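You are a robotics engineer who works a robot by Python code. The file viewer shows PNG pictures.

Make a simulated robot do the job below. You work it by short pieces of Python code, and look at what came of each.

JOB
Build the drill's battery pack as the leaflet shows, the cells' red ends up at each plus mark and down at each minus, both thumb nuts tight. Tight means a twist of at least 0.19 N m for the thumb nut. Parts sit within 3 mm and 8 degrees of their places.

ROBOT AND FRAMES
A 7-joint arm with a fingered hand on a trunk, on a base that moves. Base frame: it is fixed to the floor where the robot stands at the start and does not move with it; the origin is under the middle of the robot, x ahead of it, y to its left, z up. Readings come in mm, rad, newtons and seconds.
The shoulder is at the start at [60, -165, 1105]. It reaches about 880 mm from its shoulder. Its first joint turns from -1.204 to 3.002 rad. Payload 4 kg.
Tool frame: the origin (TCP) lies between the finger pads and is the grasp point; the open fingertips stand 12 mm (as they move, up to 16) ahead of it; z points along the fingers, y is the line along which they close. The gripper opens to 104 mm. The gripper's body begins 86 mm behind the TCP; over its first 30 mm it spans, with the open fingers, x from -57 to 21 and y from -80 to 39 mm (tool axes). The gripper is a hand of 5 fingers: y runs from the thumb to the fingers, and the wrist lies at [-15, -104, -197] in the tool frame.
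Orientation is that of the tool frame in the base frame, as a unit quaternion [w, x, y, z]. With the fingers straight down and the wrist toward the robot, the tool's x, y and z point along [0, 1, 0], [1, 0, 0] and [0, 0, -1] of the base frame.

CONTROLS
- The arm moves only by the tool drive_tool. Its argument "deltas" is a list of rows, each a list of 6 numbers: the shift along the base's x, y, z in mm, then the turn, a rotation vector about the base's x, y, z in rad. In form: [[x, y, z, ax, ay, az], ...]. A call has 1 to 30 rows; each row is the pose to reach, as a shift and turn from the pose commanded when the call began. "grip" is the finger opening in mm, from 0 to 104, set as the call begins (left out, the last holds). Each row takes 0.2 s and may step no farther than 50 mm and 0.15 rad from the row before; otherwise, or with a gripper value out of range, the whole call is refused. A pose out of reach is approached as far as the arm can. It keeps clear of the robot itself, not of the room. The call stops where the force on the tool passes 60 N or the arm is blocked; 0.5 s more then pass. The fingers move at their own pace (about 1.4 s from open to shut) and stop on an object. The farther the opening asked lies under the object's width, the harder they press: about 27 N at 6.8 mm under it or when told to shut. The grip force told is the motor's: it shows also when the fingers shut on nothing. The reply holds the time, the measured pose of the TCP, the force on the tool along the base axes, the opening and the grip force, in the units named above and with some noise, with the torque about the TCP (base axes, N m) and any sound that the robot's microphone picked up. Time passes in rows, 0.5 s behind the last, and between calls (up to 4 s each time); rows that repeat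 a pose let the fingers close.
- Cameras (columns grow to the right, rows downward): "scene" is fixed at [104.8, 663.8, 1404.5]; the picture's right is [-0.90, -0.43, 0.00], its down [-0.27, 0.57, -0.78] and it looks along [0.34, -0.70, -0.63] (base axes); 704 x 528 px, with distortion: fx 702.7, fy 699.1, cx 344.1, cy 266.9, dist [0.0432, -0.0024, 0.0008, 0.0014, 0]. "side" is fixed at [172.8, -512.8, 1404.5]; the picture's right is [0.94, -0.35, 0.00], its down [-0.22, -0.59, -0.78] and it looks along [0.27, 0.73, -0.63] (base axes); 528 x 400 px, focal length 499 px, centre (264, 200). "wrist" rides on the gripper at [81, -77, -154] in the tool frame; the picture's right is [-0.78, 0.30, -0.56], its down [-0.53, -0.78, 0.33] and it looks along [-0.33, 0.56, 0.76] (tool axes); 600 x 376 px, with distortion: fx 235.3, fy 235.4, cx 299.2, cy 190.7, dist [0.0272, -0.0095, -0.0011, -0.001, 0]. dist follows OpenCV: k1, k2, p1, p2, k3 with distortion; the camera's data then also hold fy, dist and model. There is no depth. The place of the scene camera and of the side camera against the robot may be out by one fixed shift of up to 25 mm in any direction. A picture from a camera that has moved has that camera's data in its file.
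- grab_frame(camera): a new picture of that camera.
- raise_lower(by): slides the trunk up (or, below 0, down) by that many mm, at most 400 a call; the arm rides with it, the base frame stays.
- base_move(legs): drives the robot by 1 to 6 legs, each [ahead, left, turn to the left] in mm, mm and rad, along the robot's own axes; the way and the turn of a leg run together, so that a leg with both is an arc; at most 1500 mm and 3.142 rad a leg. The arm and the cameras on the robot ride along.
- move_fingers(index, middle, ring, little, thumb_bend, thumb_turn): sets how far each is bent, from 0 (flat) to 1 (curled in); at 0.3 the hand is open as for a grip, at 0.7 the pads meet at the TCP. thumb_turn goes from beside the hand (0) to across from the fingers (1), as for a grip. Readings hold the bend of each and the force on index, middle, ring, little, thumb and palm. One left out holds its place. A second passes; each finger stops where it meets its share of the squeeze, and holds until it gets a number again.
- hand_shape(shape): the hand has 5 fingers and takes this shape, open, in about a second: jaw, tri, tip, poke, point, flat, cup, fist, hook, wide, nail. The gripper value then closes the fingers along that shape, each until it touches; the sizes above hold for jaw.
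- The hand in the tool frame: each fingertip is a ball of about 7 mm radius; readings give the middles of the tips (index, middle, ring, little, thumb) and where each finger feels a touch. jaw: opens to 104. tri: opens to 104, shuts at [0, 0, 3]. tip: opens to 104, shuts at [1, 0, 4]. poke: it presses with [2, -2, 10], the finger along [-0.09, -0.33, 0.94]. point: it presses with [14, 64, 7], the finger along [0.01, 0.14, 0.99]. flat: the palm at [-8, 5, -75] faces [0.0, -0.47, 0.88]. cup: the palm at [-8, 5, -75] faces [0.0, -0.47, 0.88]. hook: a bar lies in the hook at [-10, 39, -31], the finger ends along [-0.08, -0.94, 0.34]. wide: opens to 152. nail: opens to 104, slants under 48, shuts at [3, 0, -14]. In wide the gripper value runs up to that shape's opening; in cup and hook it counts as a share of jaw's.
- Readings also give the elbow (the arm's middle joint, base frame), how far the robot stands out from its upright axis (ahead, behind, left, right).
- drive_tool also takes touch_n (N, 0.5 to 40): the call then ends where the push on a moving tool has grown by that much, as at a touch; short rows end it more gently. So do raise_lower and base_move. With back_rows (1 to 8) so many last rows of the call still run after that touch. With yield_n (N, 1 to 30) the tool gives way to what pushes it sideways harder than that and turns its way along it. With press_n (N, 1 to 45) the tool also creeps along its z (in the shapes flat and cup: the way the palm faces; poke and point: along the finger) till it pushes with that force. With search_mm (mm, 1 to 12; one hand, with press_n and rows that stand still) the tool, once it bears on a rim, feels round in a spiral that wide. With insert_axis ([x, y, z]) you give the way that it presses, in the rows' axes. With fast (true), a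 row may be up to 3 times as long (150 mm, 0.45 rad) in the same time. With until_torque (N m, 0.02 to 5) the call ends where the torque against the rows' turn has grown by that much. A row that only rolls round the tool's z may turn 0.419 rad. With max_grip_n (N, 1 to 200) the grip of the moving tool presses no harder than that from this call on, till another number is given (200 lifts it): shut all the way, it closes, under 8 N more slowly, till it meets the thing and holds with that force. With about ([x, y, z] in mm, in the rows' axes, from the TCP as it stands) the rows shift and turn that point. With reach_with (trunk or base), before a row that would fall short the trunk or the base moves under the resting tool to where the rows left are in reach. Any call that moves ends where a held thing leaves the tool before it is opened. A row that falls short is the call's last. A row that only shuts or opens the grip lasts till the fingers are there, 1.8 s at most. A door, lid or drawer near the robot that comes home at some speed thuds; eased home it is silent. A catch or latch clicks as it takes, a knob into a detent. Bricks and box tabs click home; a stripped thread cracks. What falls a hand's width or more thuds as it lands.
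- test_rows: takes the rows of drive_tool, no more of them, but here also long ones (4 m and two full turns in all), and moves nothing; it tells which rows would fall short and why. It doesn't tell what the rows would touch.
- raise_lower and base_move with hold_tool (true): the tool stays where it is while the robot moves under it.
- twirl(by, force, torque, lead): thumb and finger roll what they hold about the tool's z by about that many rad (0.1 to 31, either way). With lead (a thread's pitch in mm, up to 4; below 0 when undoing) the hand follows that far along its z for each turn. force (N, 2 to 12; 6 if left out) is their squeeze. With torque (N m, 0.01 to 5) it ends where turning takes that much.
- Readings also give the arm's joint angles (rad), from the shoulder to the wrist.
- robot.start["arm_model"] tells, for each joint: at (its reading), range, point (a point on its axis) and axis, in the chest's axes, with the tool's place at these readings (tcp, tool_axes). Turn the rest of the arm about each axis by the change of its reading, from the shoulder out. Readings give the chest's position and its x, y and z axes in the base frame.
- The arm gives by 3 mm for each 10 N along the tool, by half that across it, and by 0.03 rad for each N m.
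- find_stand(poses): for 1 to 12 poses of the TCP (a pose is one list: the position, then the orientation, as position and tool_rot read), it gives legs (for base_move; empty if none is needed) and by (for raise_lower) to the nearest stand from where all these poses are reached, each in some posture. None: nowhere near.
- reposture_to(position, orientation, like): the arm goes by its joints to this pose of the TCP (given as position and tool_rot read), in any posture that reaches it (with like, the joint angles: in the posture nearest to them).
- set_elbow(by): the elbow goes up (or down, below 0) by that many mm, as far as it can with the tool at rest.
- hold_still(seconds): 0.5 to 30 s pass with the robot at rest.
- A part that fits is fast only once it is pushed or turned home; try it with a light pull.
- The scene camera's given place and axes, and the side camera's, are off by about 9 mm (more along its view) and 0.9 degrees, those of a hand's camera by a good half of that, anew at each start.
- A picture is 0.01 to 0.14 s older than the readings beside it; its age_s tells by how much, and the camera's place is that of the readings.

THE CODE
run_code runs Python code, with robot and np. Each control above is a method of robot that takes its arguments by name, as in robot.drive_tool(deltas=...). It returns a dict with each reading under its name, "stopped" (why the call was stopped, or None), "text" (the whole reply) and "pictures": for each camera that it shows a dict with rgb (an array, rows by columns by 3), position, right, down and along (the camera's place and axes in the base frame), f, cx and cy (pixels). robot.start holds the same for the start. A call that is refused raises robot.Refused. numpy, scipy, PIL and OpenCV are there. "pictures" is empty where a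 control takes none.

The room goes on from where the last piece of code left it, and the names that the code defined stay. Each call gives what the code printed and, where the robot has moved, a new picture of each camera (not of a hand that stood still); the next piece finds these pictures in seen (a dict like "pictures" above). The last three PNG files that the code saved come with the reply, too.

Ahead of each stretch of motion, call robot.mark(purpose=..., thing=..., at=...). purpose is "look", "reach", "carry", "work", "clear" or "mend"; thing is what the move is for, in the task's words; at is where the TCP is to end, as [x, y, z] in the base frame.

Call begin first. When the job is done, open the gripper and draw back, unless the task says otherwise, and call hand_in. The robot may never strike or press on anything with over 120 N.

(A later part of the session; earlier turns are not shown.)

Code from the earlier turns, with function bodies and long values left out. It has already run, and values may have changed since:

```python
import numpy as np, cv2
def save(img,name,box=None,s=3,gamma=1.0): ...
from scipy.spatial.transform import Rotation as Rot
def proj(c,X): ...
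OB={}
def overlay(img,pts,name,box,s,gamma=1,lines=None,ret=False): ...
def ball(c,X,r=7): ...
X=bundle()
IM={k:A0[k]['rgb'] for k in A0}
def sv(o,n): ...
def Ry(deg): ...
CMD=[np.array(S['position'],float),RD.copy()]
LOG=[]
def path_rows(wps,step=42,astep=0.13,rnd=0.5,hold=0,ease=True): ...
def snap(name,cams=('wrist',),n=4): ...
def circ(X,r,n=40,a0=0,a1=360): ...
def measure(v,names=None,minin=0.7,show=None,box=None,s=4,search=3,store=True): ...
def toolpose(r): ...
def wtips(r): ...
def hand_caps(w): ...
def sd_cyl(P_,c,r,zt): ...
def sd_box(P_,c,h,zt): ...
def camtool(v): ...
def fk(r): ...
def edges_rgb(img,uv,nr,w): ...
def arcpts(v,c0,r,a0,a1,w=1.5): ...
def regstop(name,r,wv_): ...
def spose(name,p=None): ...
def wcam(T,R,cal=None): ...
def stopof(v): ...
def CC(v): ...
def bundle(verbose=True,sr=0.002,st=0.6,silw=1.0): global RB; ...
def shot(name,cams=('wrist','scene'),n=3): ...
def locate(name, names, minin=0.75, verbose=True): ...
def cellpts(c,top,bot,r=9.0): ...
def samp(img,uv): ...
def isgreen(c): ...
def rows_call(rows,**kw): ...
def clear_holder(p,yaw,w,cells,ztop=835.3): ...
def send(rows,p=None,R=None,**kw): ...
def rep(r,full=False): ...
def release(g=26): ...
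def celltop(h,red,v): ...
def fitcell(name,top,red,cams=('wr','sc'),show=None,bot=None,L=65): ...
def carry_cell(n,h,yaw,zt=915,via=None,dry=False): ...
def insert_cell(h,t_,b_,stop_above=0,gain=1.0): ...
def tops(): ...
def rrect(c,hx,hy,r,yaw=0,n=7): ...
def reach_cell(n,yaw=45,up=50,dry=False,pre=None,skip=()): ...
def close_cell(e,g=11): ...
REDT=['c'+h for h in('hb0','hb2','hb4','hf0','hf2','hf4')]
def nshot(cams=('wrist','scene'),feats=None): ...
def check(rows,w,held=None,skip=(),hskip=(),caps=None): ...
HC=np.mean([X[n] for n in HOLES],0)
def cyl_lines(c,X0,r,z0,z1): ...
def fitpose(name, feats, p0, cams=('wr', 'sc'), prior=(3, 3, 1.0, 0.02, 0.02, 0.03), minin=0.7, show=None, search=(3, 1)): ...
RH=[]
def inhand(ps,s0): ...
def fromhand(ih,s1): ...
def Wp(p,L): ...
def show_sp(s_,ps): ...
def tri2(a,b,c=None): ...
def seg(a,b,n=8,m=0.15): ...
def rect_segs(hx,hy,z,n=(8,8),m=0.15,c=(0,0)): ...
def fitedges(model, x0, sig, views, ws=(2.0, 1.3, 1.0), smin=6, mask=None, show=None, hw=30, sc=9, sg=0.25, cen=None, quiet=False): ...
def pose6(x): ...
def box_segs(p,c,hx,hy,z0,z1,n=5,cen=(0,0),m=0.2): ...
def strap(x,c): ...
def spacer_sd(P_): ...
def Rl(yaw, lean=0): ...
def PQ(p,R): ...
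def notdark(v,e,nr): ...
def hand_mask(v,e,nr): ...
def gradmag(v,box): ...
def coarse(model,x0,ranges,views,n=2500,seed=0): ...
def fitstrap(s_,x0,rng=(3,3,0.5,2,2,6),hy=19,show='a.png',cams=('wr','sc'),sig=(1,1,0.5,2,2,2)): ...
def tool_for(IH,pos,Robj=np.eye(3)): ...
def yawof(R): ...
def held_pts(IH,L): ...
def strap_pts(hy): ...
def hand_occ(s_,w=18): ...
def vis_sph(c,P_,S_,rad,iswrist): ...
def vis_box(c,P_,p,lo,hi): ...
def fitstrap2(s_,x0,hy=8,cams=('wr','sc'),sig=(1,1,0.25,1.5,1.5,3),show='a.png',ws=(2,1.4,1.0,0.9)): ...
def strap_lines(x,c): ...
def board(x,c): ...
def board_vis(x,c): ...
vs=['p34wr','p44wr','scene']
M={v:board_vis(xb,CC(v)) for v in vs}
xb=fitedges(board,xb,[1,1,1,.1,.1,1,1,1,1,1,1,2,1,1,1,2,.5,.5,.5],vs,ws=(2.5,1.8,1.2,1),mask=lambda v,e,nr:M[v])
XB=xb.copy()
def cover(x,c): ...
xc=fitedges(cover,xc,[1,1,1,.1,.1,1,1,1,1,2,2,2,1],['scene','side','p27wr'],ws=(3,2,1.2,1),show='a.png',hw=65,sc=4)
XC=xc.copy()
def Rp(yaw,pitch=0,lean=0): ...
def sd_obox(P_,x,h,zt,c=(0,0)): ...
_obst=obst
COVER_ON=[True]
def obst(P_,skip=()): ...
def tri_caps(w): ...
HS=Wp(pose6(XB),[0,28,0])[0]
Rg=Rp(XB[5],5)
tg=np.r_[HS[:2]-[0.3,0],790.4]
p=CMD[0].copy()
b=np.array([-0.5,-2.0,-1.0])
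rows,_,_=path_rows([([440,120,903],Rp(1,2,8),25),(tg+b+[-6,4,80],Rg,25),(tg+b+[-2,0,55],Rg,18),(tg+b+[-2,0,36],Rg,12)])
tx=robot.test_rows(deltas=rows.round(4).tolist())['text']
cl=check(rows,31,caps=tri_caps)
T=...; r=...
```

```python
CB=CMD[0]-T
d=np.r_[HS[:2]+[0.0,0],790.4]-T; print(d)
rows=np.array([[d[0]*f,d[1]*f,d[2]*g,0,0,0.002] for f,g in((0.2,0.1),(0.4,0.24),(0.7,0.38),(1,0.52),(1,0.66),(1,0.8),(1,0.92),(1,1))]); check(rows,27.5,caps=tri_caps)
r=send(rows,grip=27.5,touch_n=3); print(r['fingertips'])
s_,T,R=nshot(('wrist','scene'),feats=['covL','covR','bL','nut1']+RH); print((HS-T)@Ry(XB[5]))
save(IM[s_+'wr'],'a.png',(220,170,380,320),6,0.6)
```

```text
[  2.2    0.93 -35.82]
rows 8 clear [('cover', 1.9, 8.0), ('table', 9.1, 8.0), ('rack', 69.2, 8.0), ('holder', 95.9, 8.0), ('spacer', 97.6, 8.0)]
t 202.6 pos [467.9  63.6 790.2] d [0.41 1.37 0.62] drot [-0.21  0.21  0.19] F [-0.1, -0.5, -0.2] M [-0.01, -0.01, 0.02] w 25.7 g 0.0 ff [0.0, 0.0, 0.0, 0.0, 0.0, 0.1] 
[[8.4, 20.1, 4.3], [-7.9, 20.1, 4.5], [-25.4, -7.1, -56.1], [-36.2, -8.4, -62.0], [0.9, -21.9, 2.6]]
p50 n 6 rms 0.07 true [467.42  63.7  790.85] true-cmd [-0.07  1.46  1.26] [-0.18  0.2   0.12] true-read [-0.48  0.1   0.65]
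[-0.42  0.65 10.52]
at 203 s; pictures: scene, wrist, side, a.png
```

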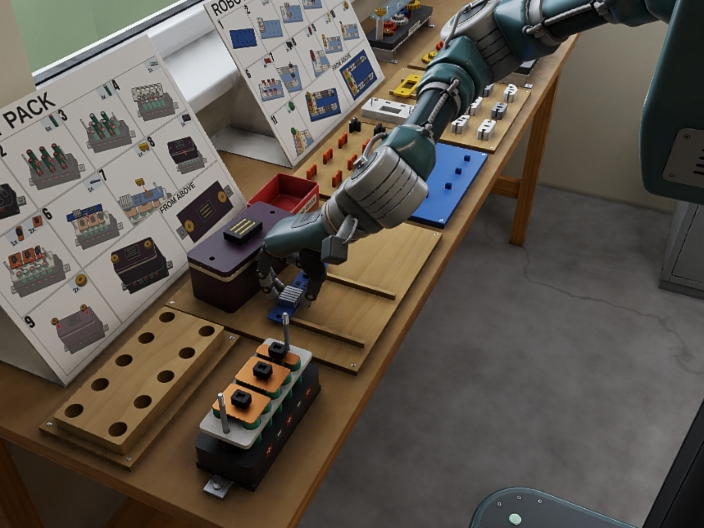

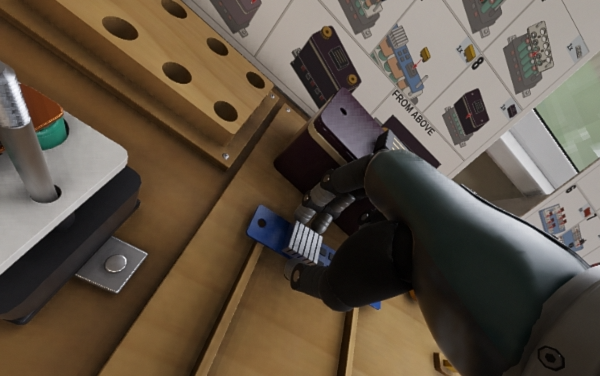

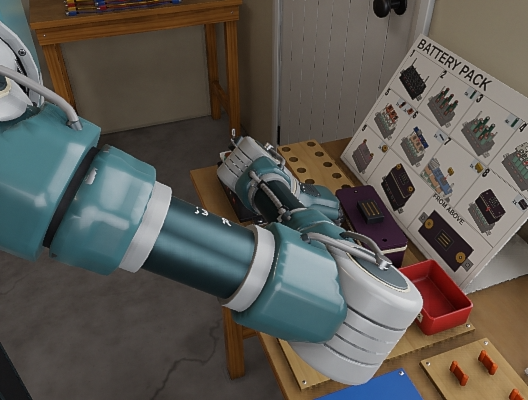

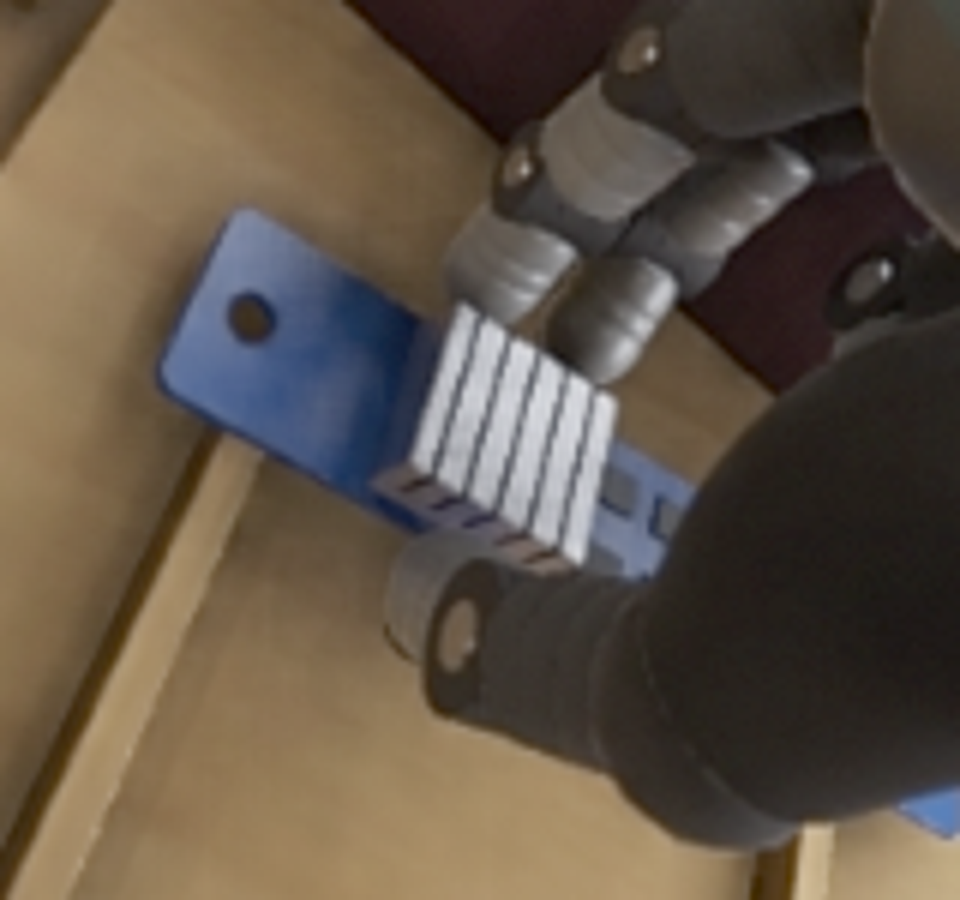

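```python
snap(s_,('side',),3)
x0=XC.copy(); x1=coarse(cover,np.r_[XC[0]+8,XC[1:]],[10,6,0,0,0,6,0,0,0,0,0,0,0],[s_+'sc',s_+'wr'],n=1500)
x1=fitedges(cover,x1,[1,1,0.5,.5,.5,1,0,0,0,0,0,0,0],[s_+'sc',s_+'si',s_+'wr'],show='a.png',hw=65,sc=4); print(x1[:6]-XC[:6])
c=CC(s_+'sc'); pts,rad=tri_caps(26); W_=pts@R.T+T
overlay(IM[s_+'sc'],None,'b.png',(215,190,355,320),8,0.45,[ball(c,W_[i],rad[i]) for i in(15,39,87,111)])
save(IM['p49sc'],'c.png',(215,170,355,320),7,0.45)
print(LOG[-1][2]['text'])
```

```text
fit [555.63  31.4  840.4    0.15   0.01  -7.47  35.82  78.02  70.59  13.81  23.81  12.43  -0.69] n {'p50sc': 170, 'p50si': 150, 'p50wr': 102} med 0.57
[ 8.25 -0.74  0.    0.07  0.07 -3.07]
time: 202.6
position: [467.9, 63.6, 790.2]
tool_rot: [0.03, 0.688, 0.724, 0.029]
wrist_force: [-0.1, -0.5, -0.2]
moment: [-0.01, -0.01, 0.02]
width: 25.7
grip_force: 0.0
shape: tri
bend: [0.59, 0.6, 0.95, 0.96, 0.6, 1.0]
finger forces: [0.0, 0.0, 0.0, 0.0, 0.0, 0.1]
fingertips: [[8.4, 20.1, 4.3], [-7.9, 20.1, 4.5], [-25.4, -7.1, -56.1], [-36.2, -8.4, -62.0], [0.9, -21.9, 2.6]]
joint angles: [1.012, 0.372, -1.719, 1.862, 0.22, -1.428, 1.648]
elbow: [333.4, -266.4, 1039.9]
joints allow a turn about the tool's z of: [1.571, -1.396]
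trunk travel left (down, up): [-710.0, 200.0]
robot x, y, heading: [-1.7, 1.8, 0.002]
stands out: [525.0, 240.0, 240.0, 333.0]
chest position: [3.1, -1.7, 1216.0]
chest axes: [[1.0, 0.0, -0.0024], [0.0, 1.0, 0.0014], [0.0024, -0.0014, 1.0]]
at 203 s; pictures: a.png, b.png, c.png
```

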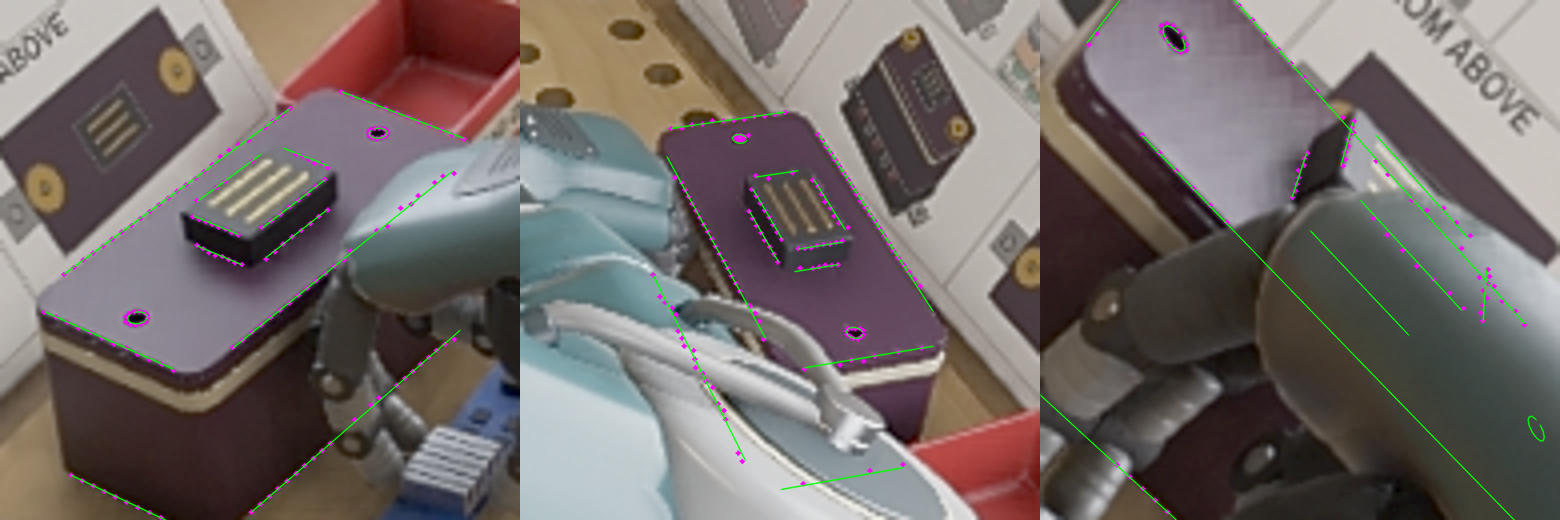

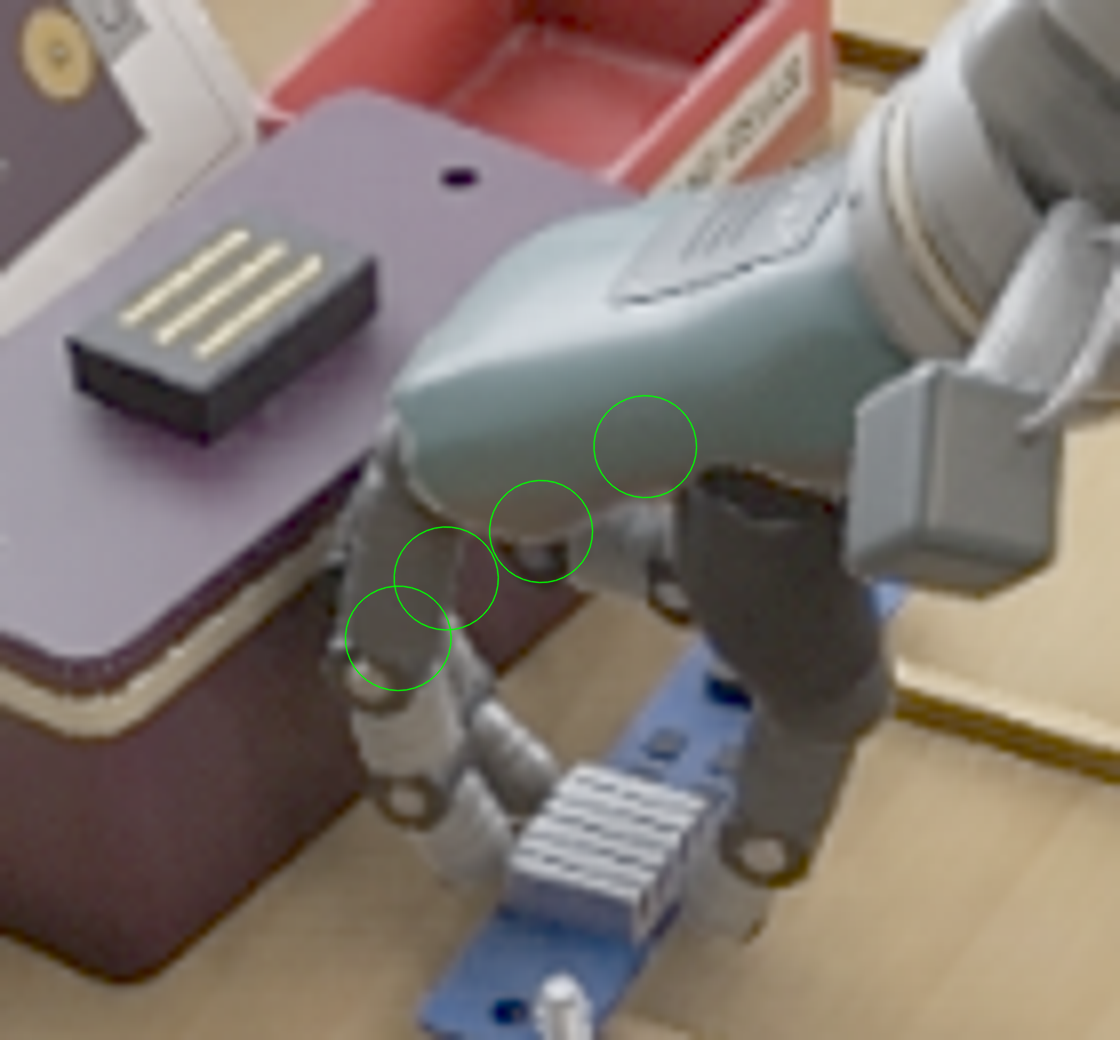

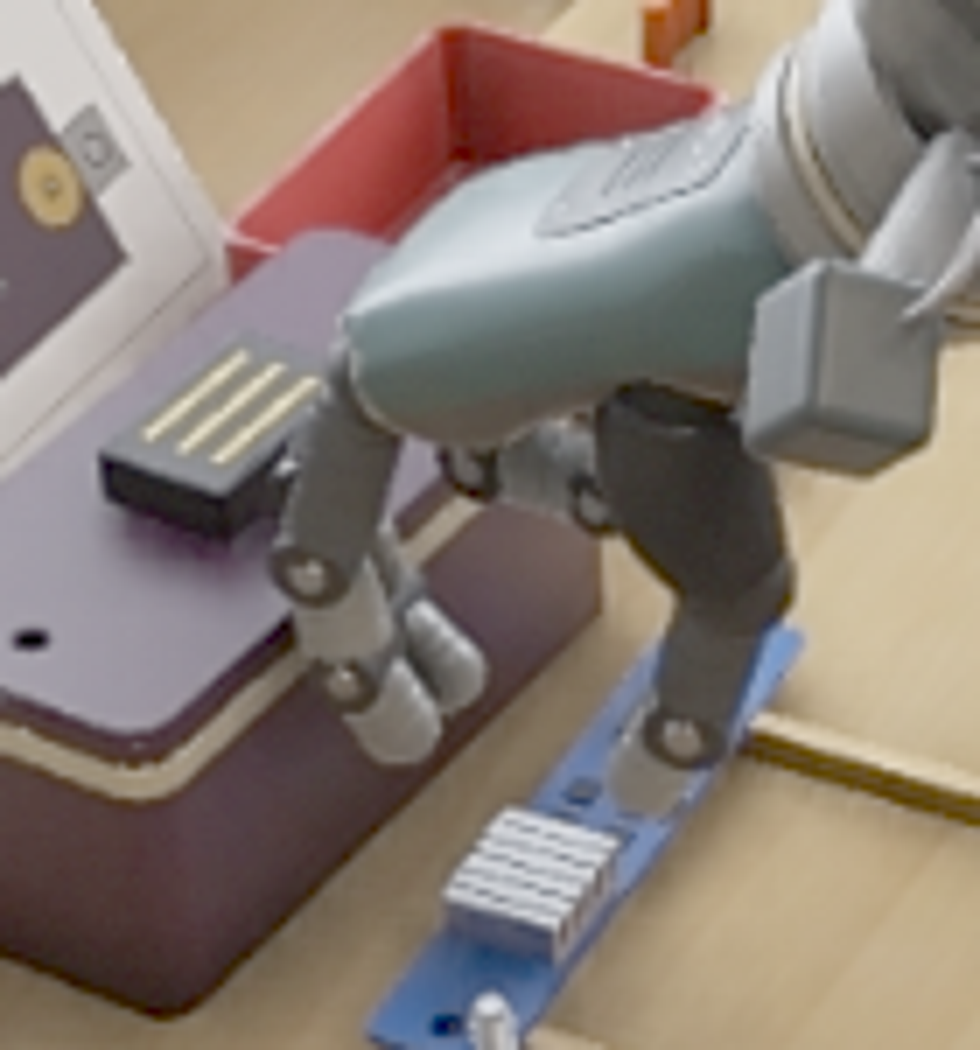

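```python
XC=x1.copy()
for n,s in(('covL',64),('covR',-64)): X[n]=Wp(pose6(XC),[0,s,0])[0]; OB.pop(n,None)
r=send([[0]*6]*4,grip=0,max_grip_n=12); print(r['fingertips'])
s_,T,R=nshot(('wrist','scene'),feats=['covL','nut1']+RH)
def occ_tri(s_,w):
    T,R=spose(s_); pts,rad=tri_caps(w)
    pts=np.vstack([pts,[[81,-77,-160]],np.linspace([0,10,-85],[-10,-70,-150],5)]); rad=np.r_[rad+1,24,[30]*5]
    return pts@R.T+T,rad
def fitboard(s_,x0,cams=('wr','sc'),sig=(1,1,0.4,1.5,1.5,2),show='a.png',w=22,ws=(2,1.4,1.0,0.9),hand=True):
    x=np.r_[x0[:6],XB[6:]]; vs=[s_+k for k in cams]; M={}
    for v in vs:
        c=CC(v); M[v]=board_vis(x,c)
        if hand: M[v]&=vis_sph(c,np.vstack(board(x,c)),*occ_tri(s_,w),v.endswith('wr'))
    return fitedges(board,x,np.r_[sig,np.zeros(13)],vs,ws=ws,show=show,hw=75,sc=5,mask=lambda v,e,nr:M[v])
x=fitboard(s_,XB); IH=inhand(pose6(x),s_); print(IH[0])
```

```text
t 204.1 pos [468.7  63.7 790.7] d [1.21 1.47 1.12] drot [-0.21  0.21  0.19] F [-0.4, -0.3, -0.2] M [-0.02, -0.01, 0.0] w 18.0 g 11.8 ff [6.2, 5.4, 0.0, 0.0, 11.4, 0.0] 
    mean force: [0.18, 0.01, 0.08]
    touch: [[9.2, 11.8, 3.8], [-8.1, 11.8, 3.1], -, -, [0.3, -13.3, 3.9]]
[[8.7, 15.9, 3.4], [-7.7, 16.1, 4.2], [-25.1, -5.9, -63.0], [-35.4, -6.9, -69.4], [0.9, -18.5, 2.7]]
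p51 n 6 rms 0.07 true [468.05  63.21 790.75] true-cmd [0.55 0.98 1.17] [-0.09  0.2   0.09] true-read [-0.65 -0.49  0.05]
fit [470.32  34.96 780.6   -0.16  -1.82   2.68  13.57  71.77  28.03  11.86  13.88  10.52 -31.61   5.81  11.95   7.08   4.86   1.38   3.22] n {'p51wr': 67, 'p51sc': 84} med 0.7
[-28.32   0.03  10.23]
at 204 s; pictures: scene, wrist, side, a.png
```

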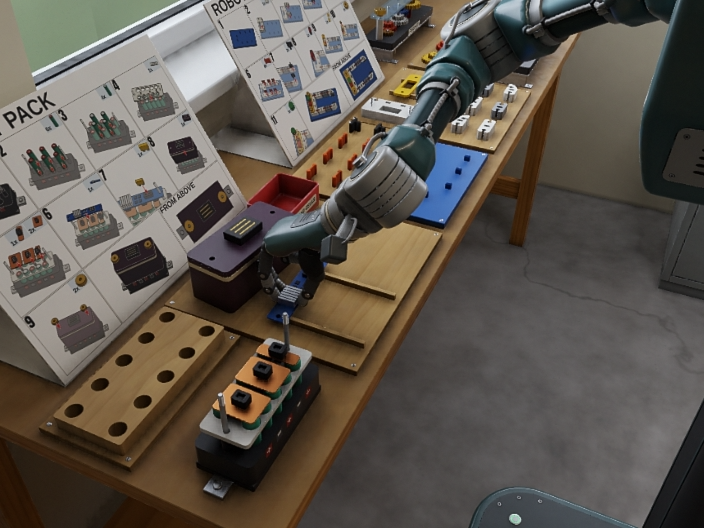

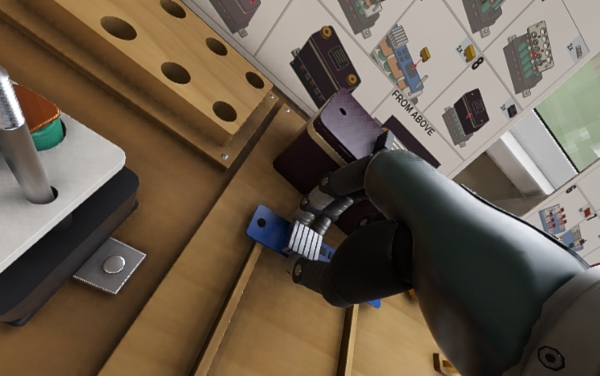

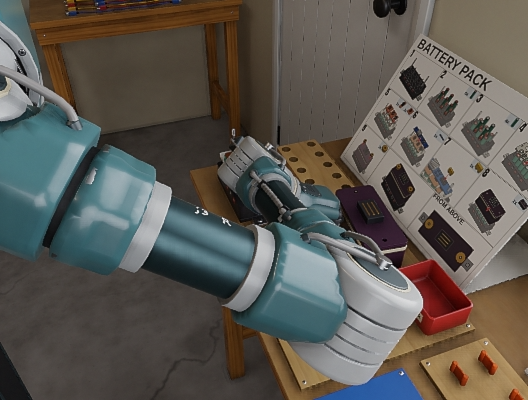

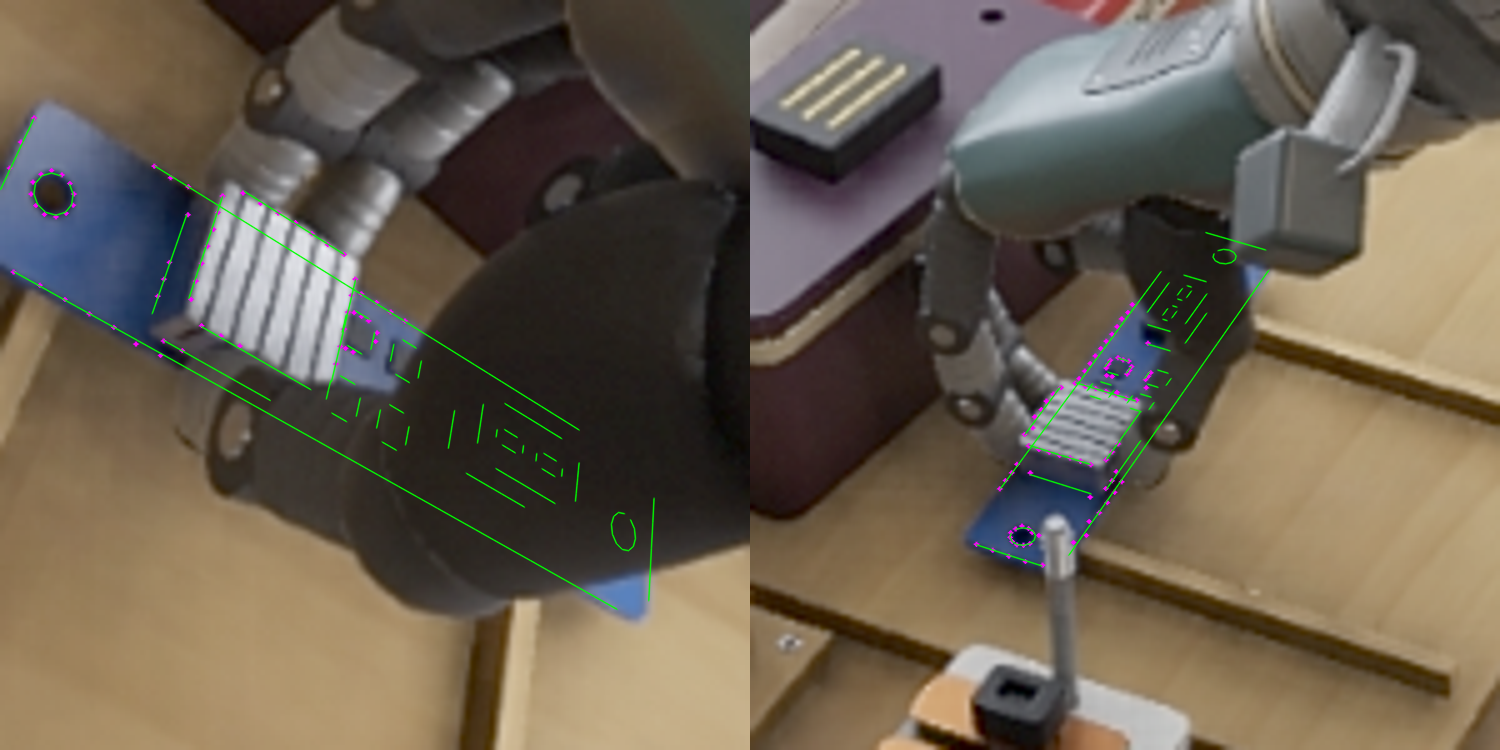

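```python
t,Rt=tool_for(IH,[HC[0],HC[1],886.5]); Rt=Rp(yawof(Rt),5.5); t=t+[-0.4,-1.6,-1.0]; print(t,yawof(Rt))
BP=np.vstack([np.c_[np.full(30,xx),np.linspace(-72,72,30),np.full(30,-1.6)] for xx in(-14,-7,0,7,14)])
p=CMD[0].copy()
rows,_,_=path_rows([(p+[-2,0,14],CMD[1],9),(p+[-14,2,60],CMD[1],24),([435,100,912],Rt,32),([t[0]+6,t[1]-80,916],Rt,38),([t[0],t[1]-12,915],Rt,34),([t[0],t[1],908],Rt,14),(t,Rt,8)])
tx=robot.test_rows(deltas=rows.round(4).tolist())['text']; print(tx[:100]); cl=check(rows,22,held=held_pts(IH,BP),skip=('table',),hskip=('table',),caps=tri_caps)
robot.mark(purpose='carry',thing='blue board, over the studs onto the straps',at=[float(t[0]),float(t[1]),860.0])
def isblue(c): return (c[:,2]>1.25*c[:,0]+5)
def board2(x,c):
    p=pose6(x); hx,hy=x[6:8]
    return board(x,c)+[Wp(p,seg([-hx,-68,-0.8],[-hx,-52,-0.8],10,0)),Wp(p,seg([-10,-hy,0],[8,-hy,0],10,0))]
def fitboard(s_,x0,cams=('wr','sc'),sig=(1,1,0.4,1.5,1.5,2),show='a.png',w=22,ws=(2,1.4,1.0,0.9),hand=True):
    x=np.r_[x0[:6],XB[6:]]; vs=[s_+k for k in cams]; M={}
    for v in vs:
        c=CC(v); M[v]=board_vis(x,c)
        if hand: M[v]&=vis_sph(c,np.vstack(board(x,c)),*occ_tri(s_,w),v.endswith('wr'))
    def mask(v,e,nr):
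        a=isblue(samp(IM[v],e+1.6*nr)); b=isblue(samp(IM[v],e-1.6*nr)); lum=np.minimum(samp(IM[v],e+2*nr).mean(1),samp(IM[v],e-2*nr).mean(1))
        return np.r_[M[v],((a^b)&(lum>45))[-20:]]
    x=fitedges(board2,x,np.r_[sig,np.zeros(13)],vs,ws=ws,show=show,hw=85,sc=5,mask=mask); p=pose6(x)
    print('L',HC+[0,64,80]-Wp(p,[0,64,-1.6]),'R',HC+[0,-64,80]-Wp(p,[0,-64,-1.6])); return x
if tx.startswith('every') and cl>2:
    r=send(rows); print(r['fingertips'])
    s_,T,R=nshot(('wrist','scene','side'),feats=RH)
    p0=fromhand(IH,s_); x=fitboard(s_,np.r_[p0[:3],np.degrees(p0[3:])],ws=(3,2,1.4,1,0.9)); print(inhand(pose6(x),s_)[0])
```

```text
[403.38 276.31 895.78] 0.12735446031404313
every row is in reach
fingertips at the last pose, as now bent (base frame): [[421.0, 286.0, 894.0],
rows 15 clear [('held-sL', 4.7, 15.0), ('held-sR', 5.0, 15.0), ('cover', 13.3, 0.0), ('held-cover', 21.8, 0.0), ('sR', 23.8, 9.2)]
t 208.3 pos [405.9 275.2 897.3] d [ 2.52 -1.11  1.52] drot [-0.16 -0.01 -0.14] F [0.3, 0.8, 0.3] M [0.03, 0.02, -0.01] w 19.6 g 12.0 ff [6.4, 5.1, 0.0, 0.0, 11.8, 0.0] 
    touch: [[8.9, 10.4, 3.7], [-9.1, 10.8, 2.9], -, -, [0.8, -13.1, 3.1]]
[[8.7, 15.9, 3.4], [-9.0, 15.8, 2.7], [-24.7, -3.4, -64.6], [-37.1, -6.0, -69.7], [0.5, -17.2, 3.0]]
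p52 n 6 rms 0.07 true [404.25 276.61 896.99] true-cmd [0.87 0.3  1.21] [-0.06  0.01 -0.17] true-read [-1.65  1.41 -0.31]
fit [403.69 248.7  887.34   0.04  -3.06  -1.77  13.57  71.77  28.03  11.86  13.88  10.52 -31.61   5.81  11.95   7.08   4.86   1.38   3.22] n {'p52wr': 70, 'p52sc': 55} med 0.84
L [[-1.35  0.95 -5.45]] R [[ 2.6   0.88 -5.26]]
[-27.9   -1.46   9.58]
at 208 s; pictures: scene, wrist, side, a.png
```

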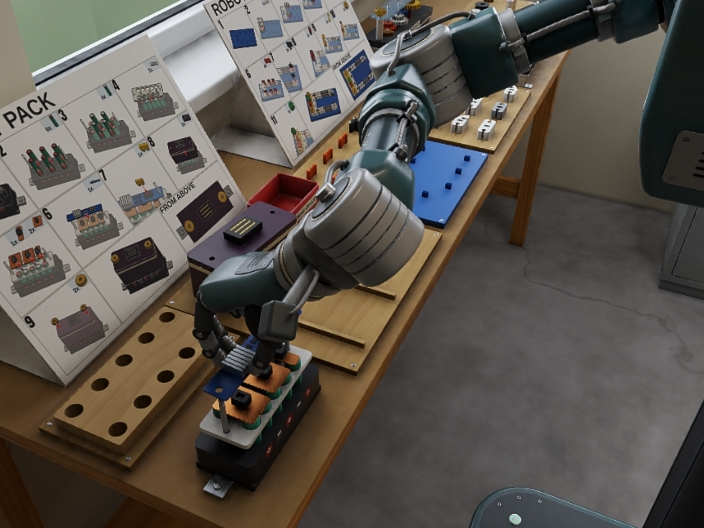

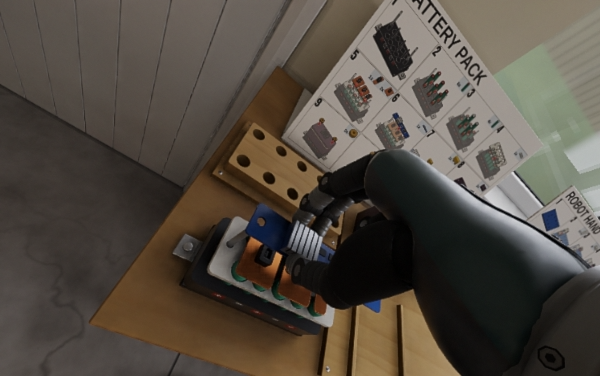

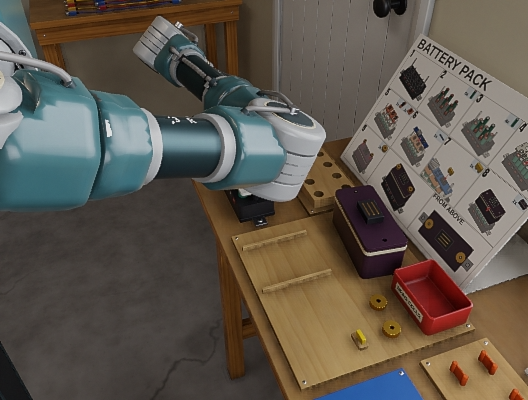

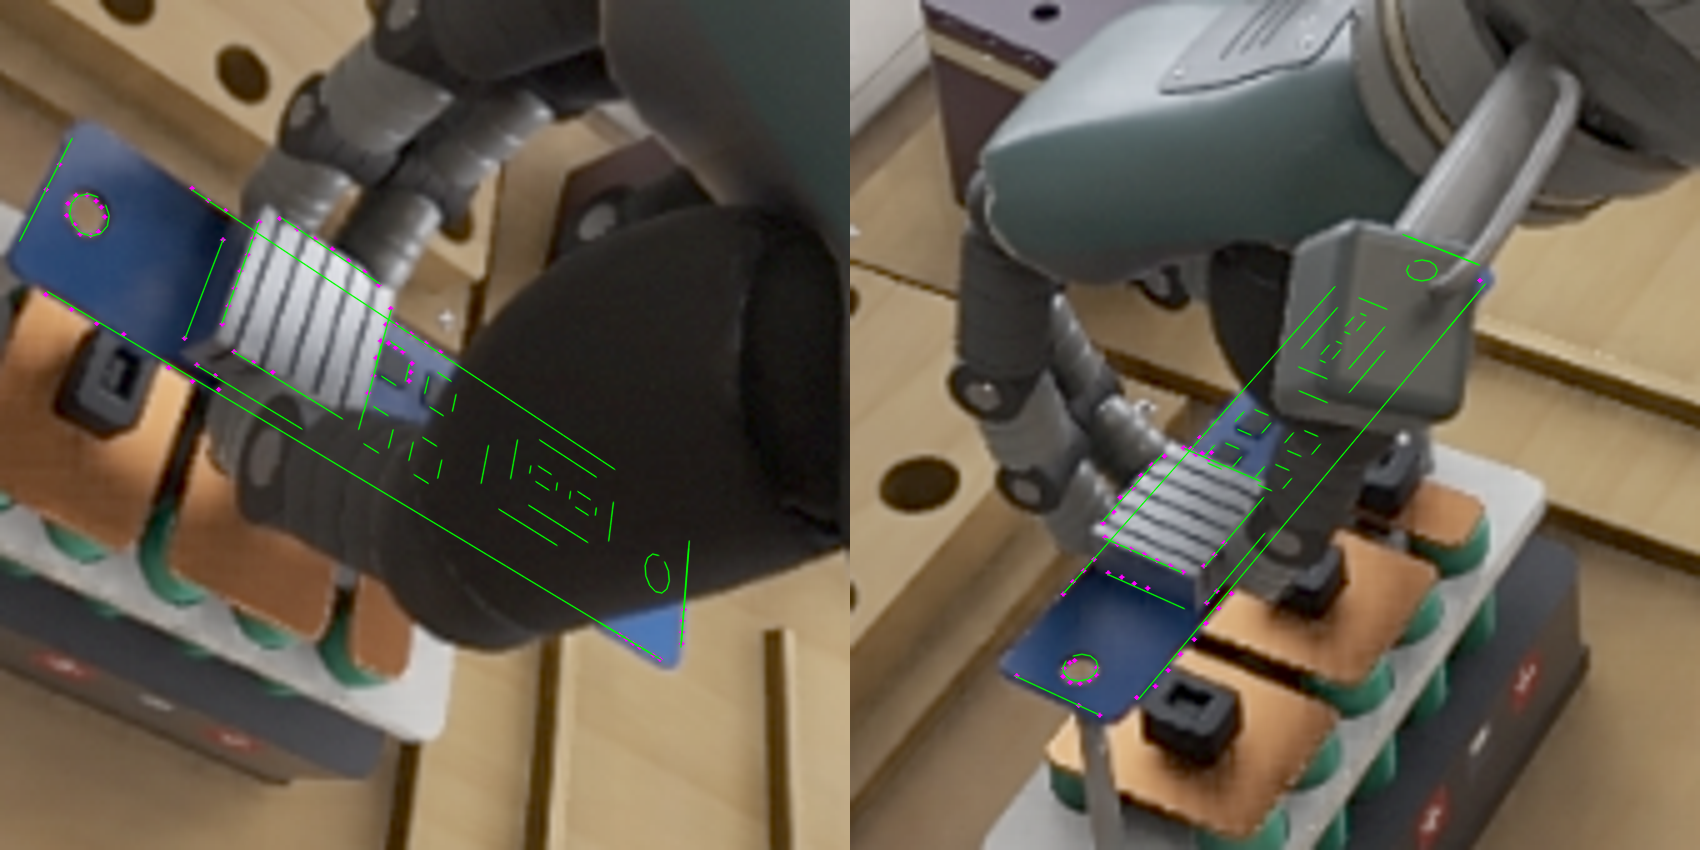

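```python
import inspect
print(CB)
save(IM['p52wr'],'a.png',None,2,0.7)
```

```text
[-0.6  -1.07 -0.82]
at 208 s; pictures: a.png
```

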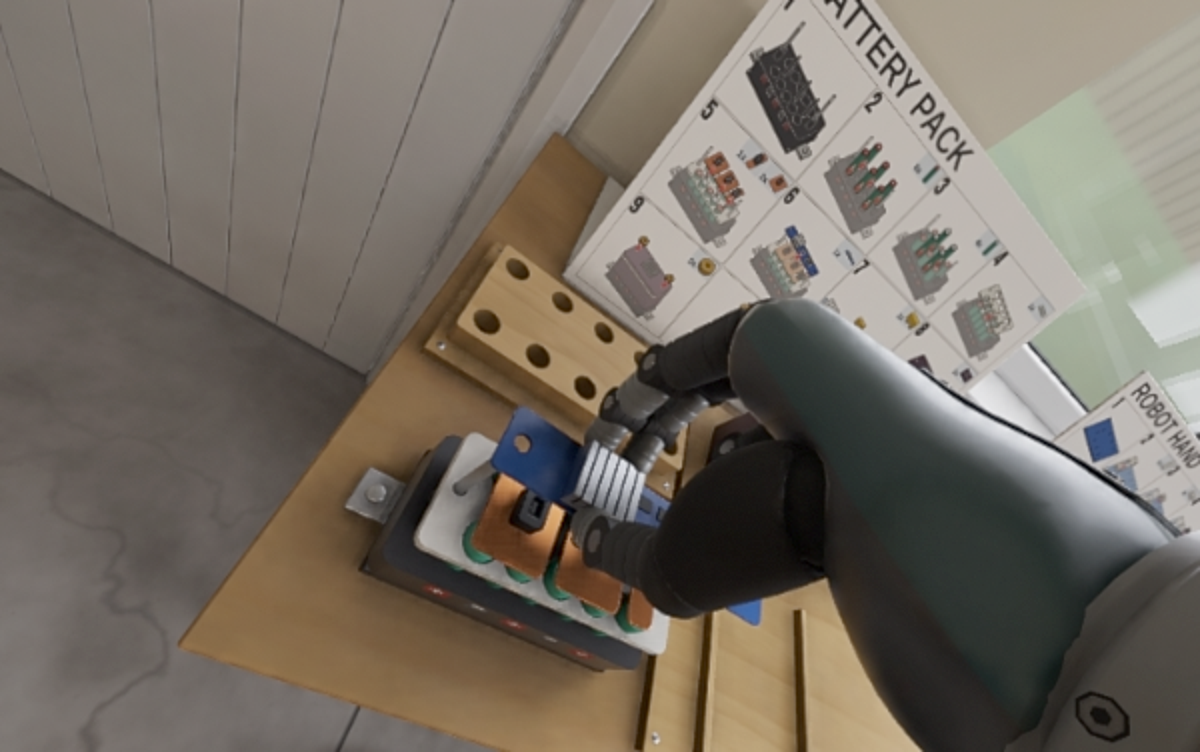

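```python
s_,T,R=nshot(('wrist','scene','side'),feats=RH); print(s_,T,yawof(R))
x=fitboard(s_,x)
save(IM[s_+'sc'],'b.png',None,2,0.8)
```

```text
p53 n 6 rms 0.07 true [404.25 276.61 896.99] true-cmd [0.87 0.3  1.2 ] [-0.06  0.01 -0.17] true-read [-1.65  1.41 -0.31]
p53 [404.25 276.61 896.99] -0.04142043139844581
fit [402.95 249.   887.62   0.18  -2.35  -2.6   13.57  71.77  28.03  11.86  13.88  10.52 -31.61   5.81  11.95   7.08   4.86   1.38   3.22] n {'p53wr': 72, 'p53sc': 50} med 0.65
L [[-1.5   0.68 -5.9 ]] R [[ 4.29  0.54 -5.37]]
at 208 s; pictures: a.png, b.png
```

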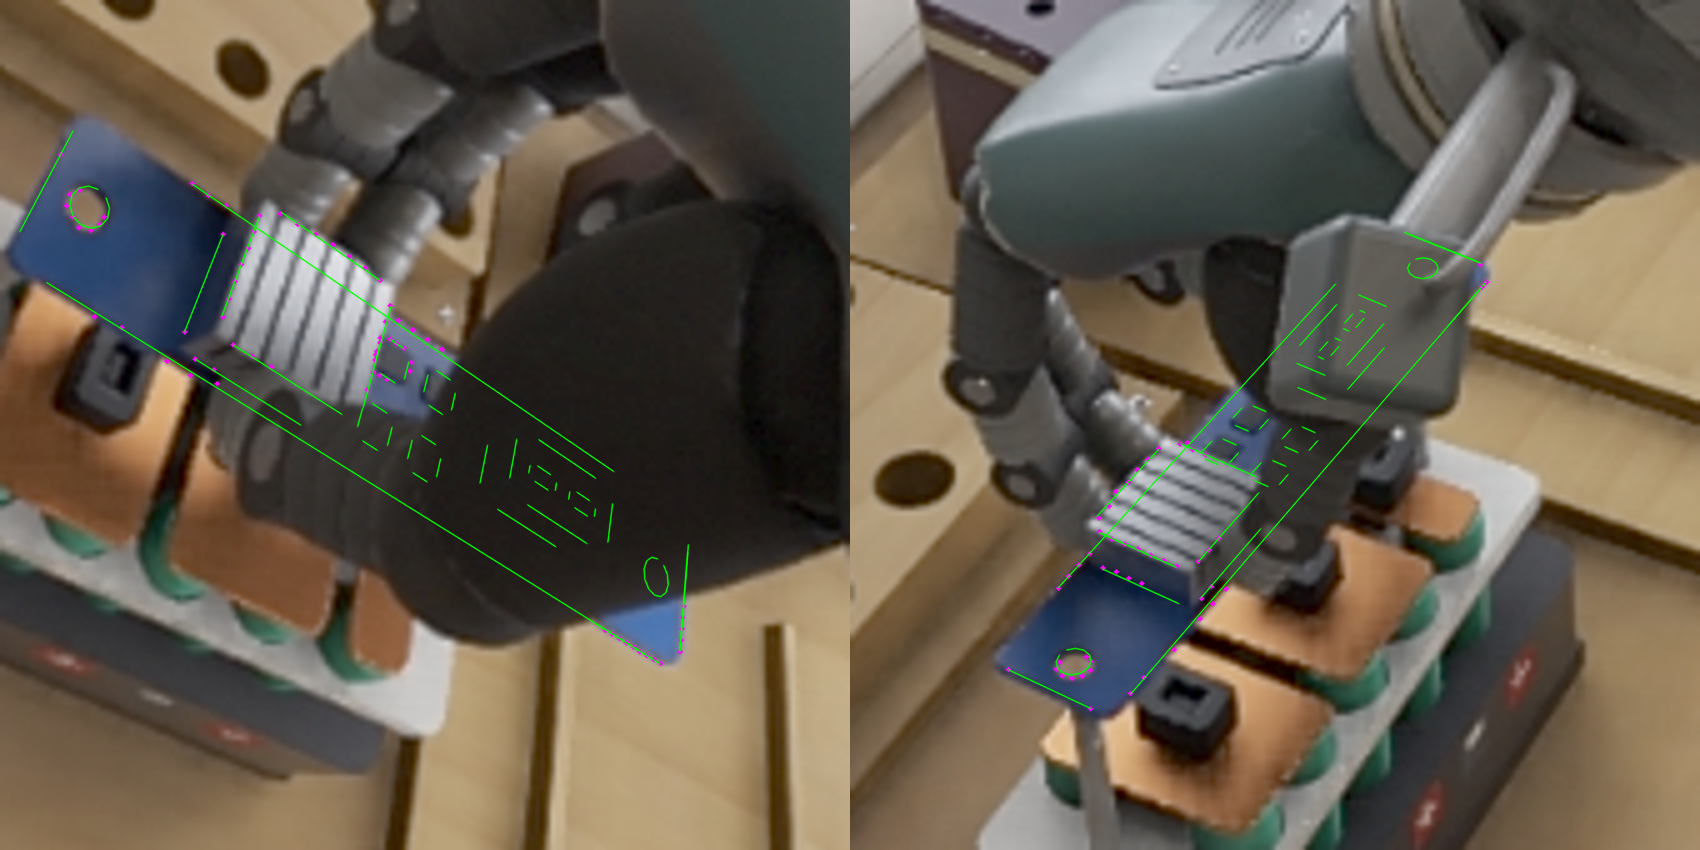

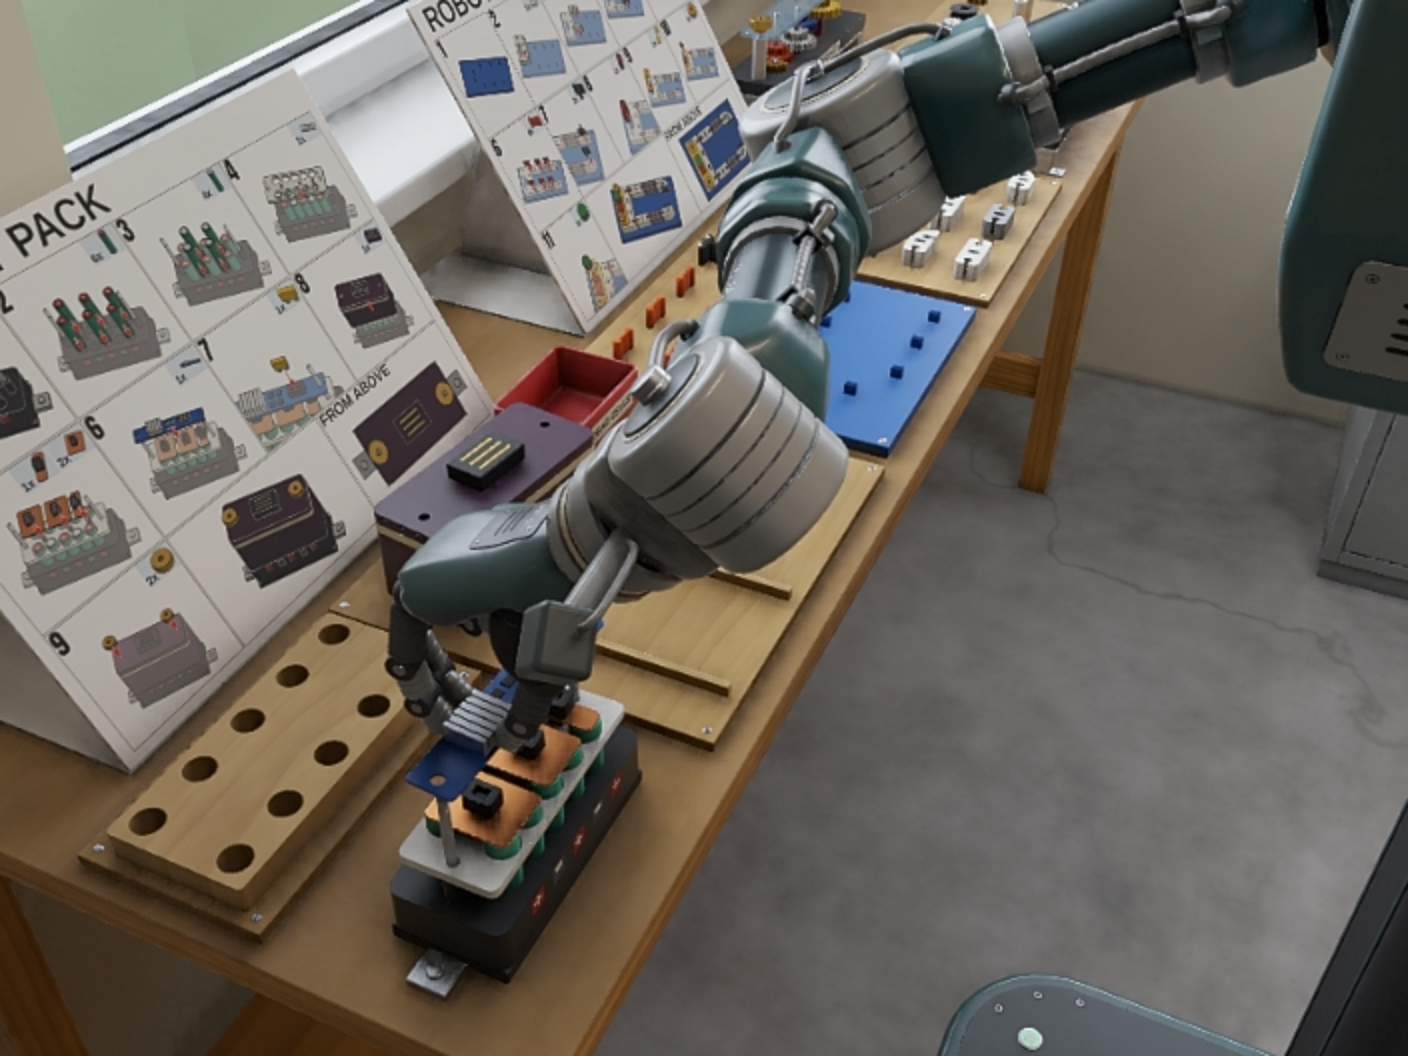

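```python
c=CC(s_+'si'); p=pose6(x); u=proj(c,Wp(p,[0,-64,0]))[0].astype(int); print(u)
L=[proj(c,l) for l in board2(x,c)]
a=overlay(IM[s_+'si'],None,None,(u[0]-50,u[1]-50,u[0]+50,u[1]+50),8,0.7,None,ret=True)
b=overlay(IM[s_+'si'],None,None,(u[0]-50,u[1]-50,u[0]+50,u[1]+50),8,0.7,L,ret=True)
sv(np.hstack([a,b]),'b.png')
for i in range(3): x=fitboard(s_,x)
```

```text
[251 160]
fit [402.36 249.64 888.39   0.31  -3.78  -2.19  13.57  71.77  28.03  11.86  13.88  10.52 -31.61   5.81  11.95   7.08   4.86   1.38   3.22] n {'p53wr': 76, 'p53sc': 55} med 0.76
L [[-0.49  0.02 -6.84]] R [[ 4.37 -0.08 -5.98]]
fit [402.18 249.88 888.72   0.4   -3.65  -2.14  13.57  71.77  28.03  11.86  13.88  10.52 -31.61   5.81  11.95   7.08   4.86   1.38   3.22] n {'p53wr': 77, 'p53sc': 56} med 0.81
L [[-0.25 -0.23 -7.26]] R [[ 4.49 -0.33 -6.22]]
fit [402.06 250.07 888.95   0.45  -3.62  -2.11  13.57  71.77  28.03  11.86  13.88  10.52 -31.61   5.81  11.95   7.08   4.86   1.38   3.22] n {'p53wr': 78, 'p53sc': 55} med 0.86
L [[-0.09 -0.42 -7.54]] R [[ 4.58 -0.52 -6.39]]
at 208 s; pictures: b.png, a.png
```

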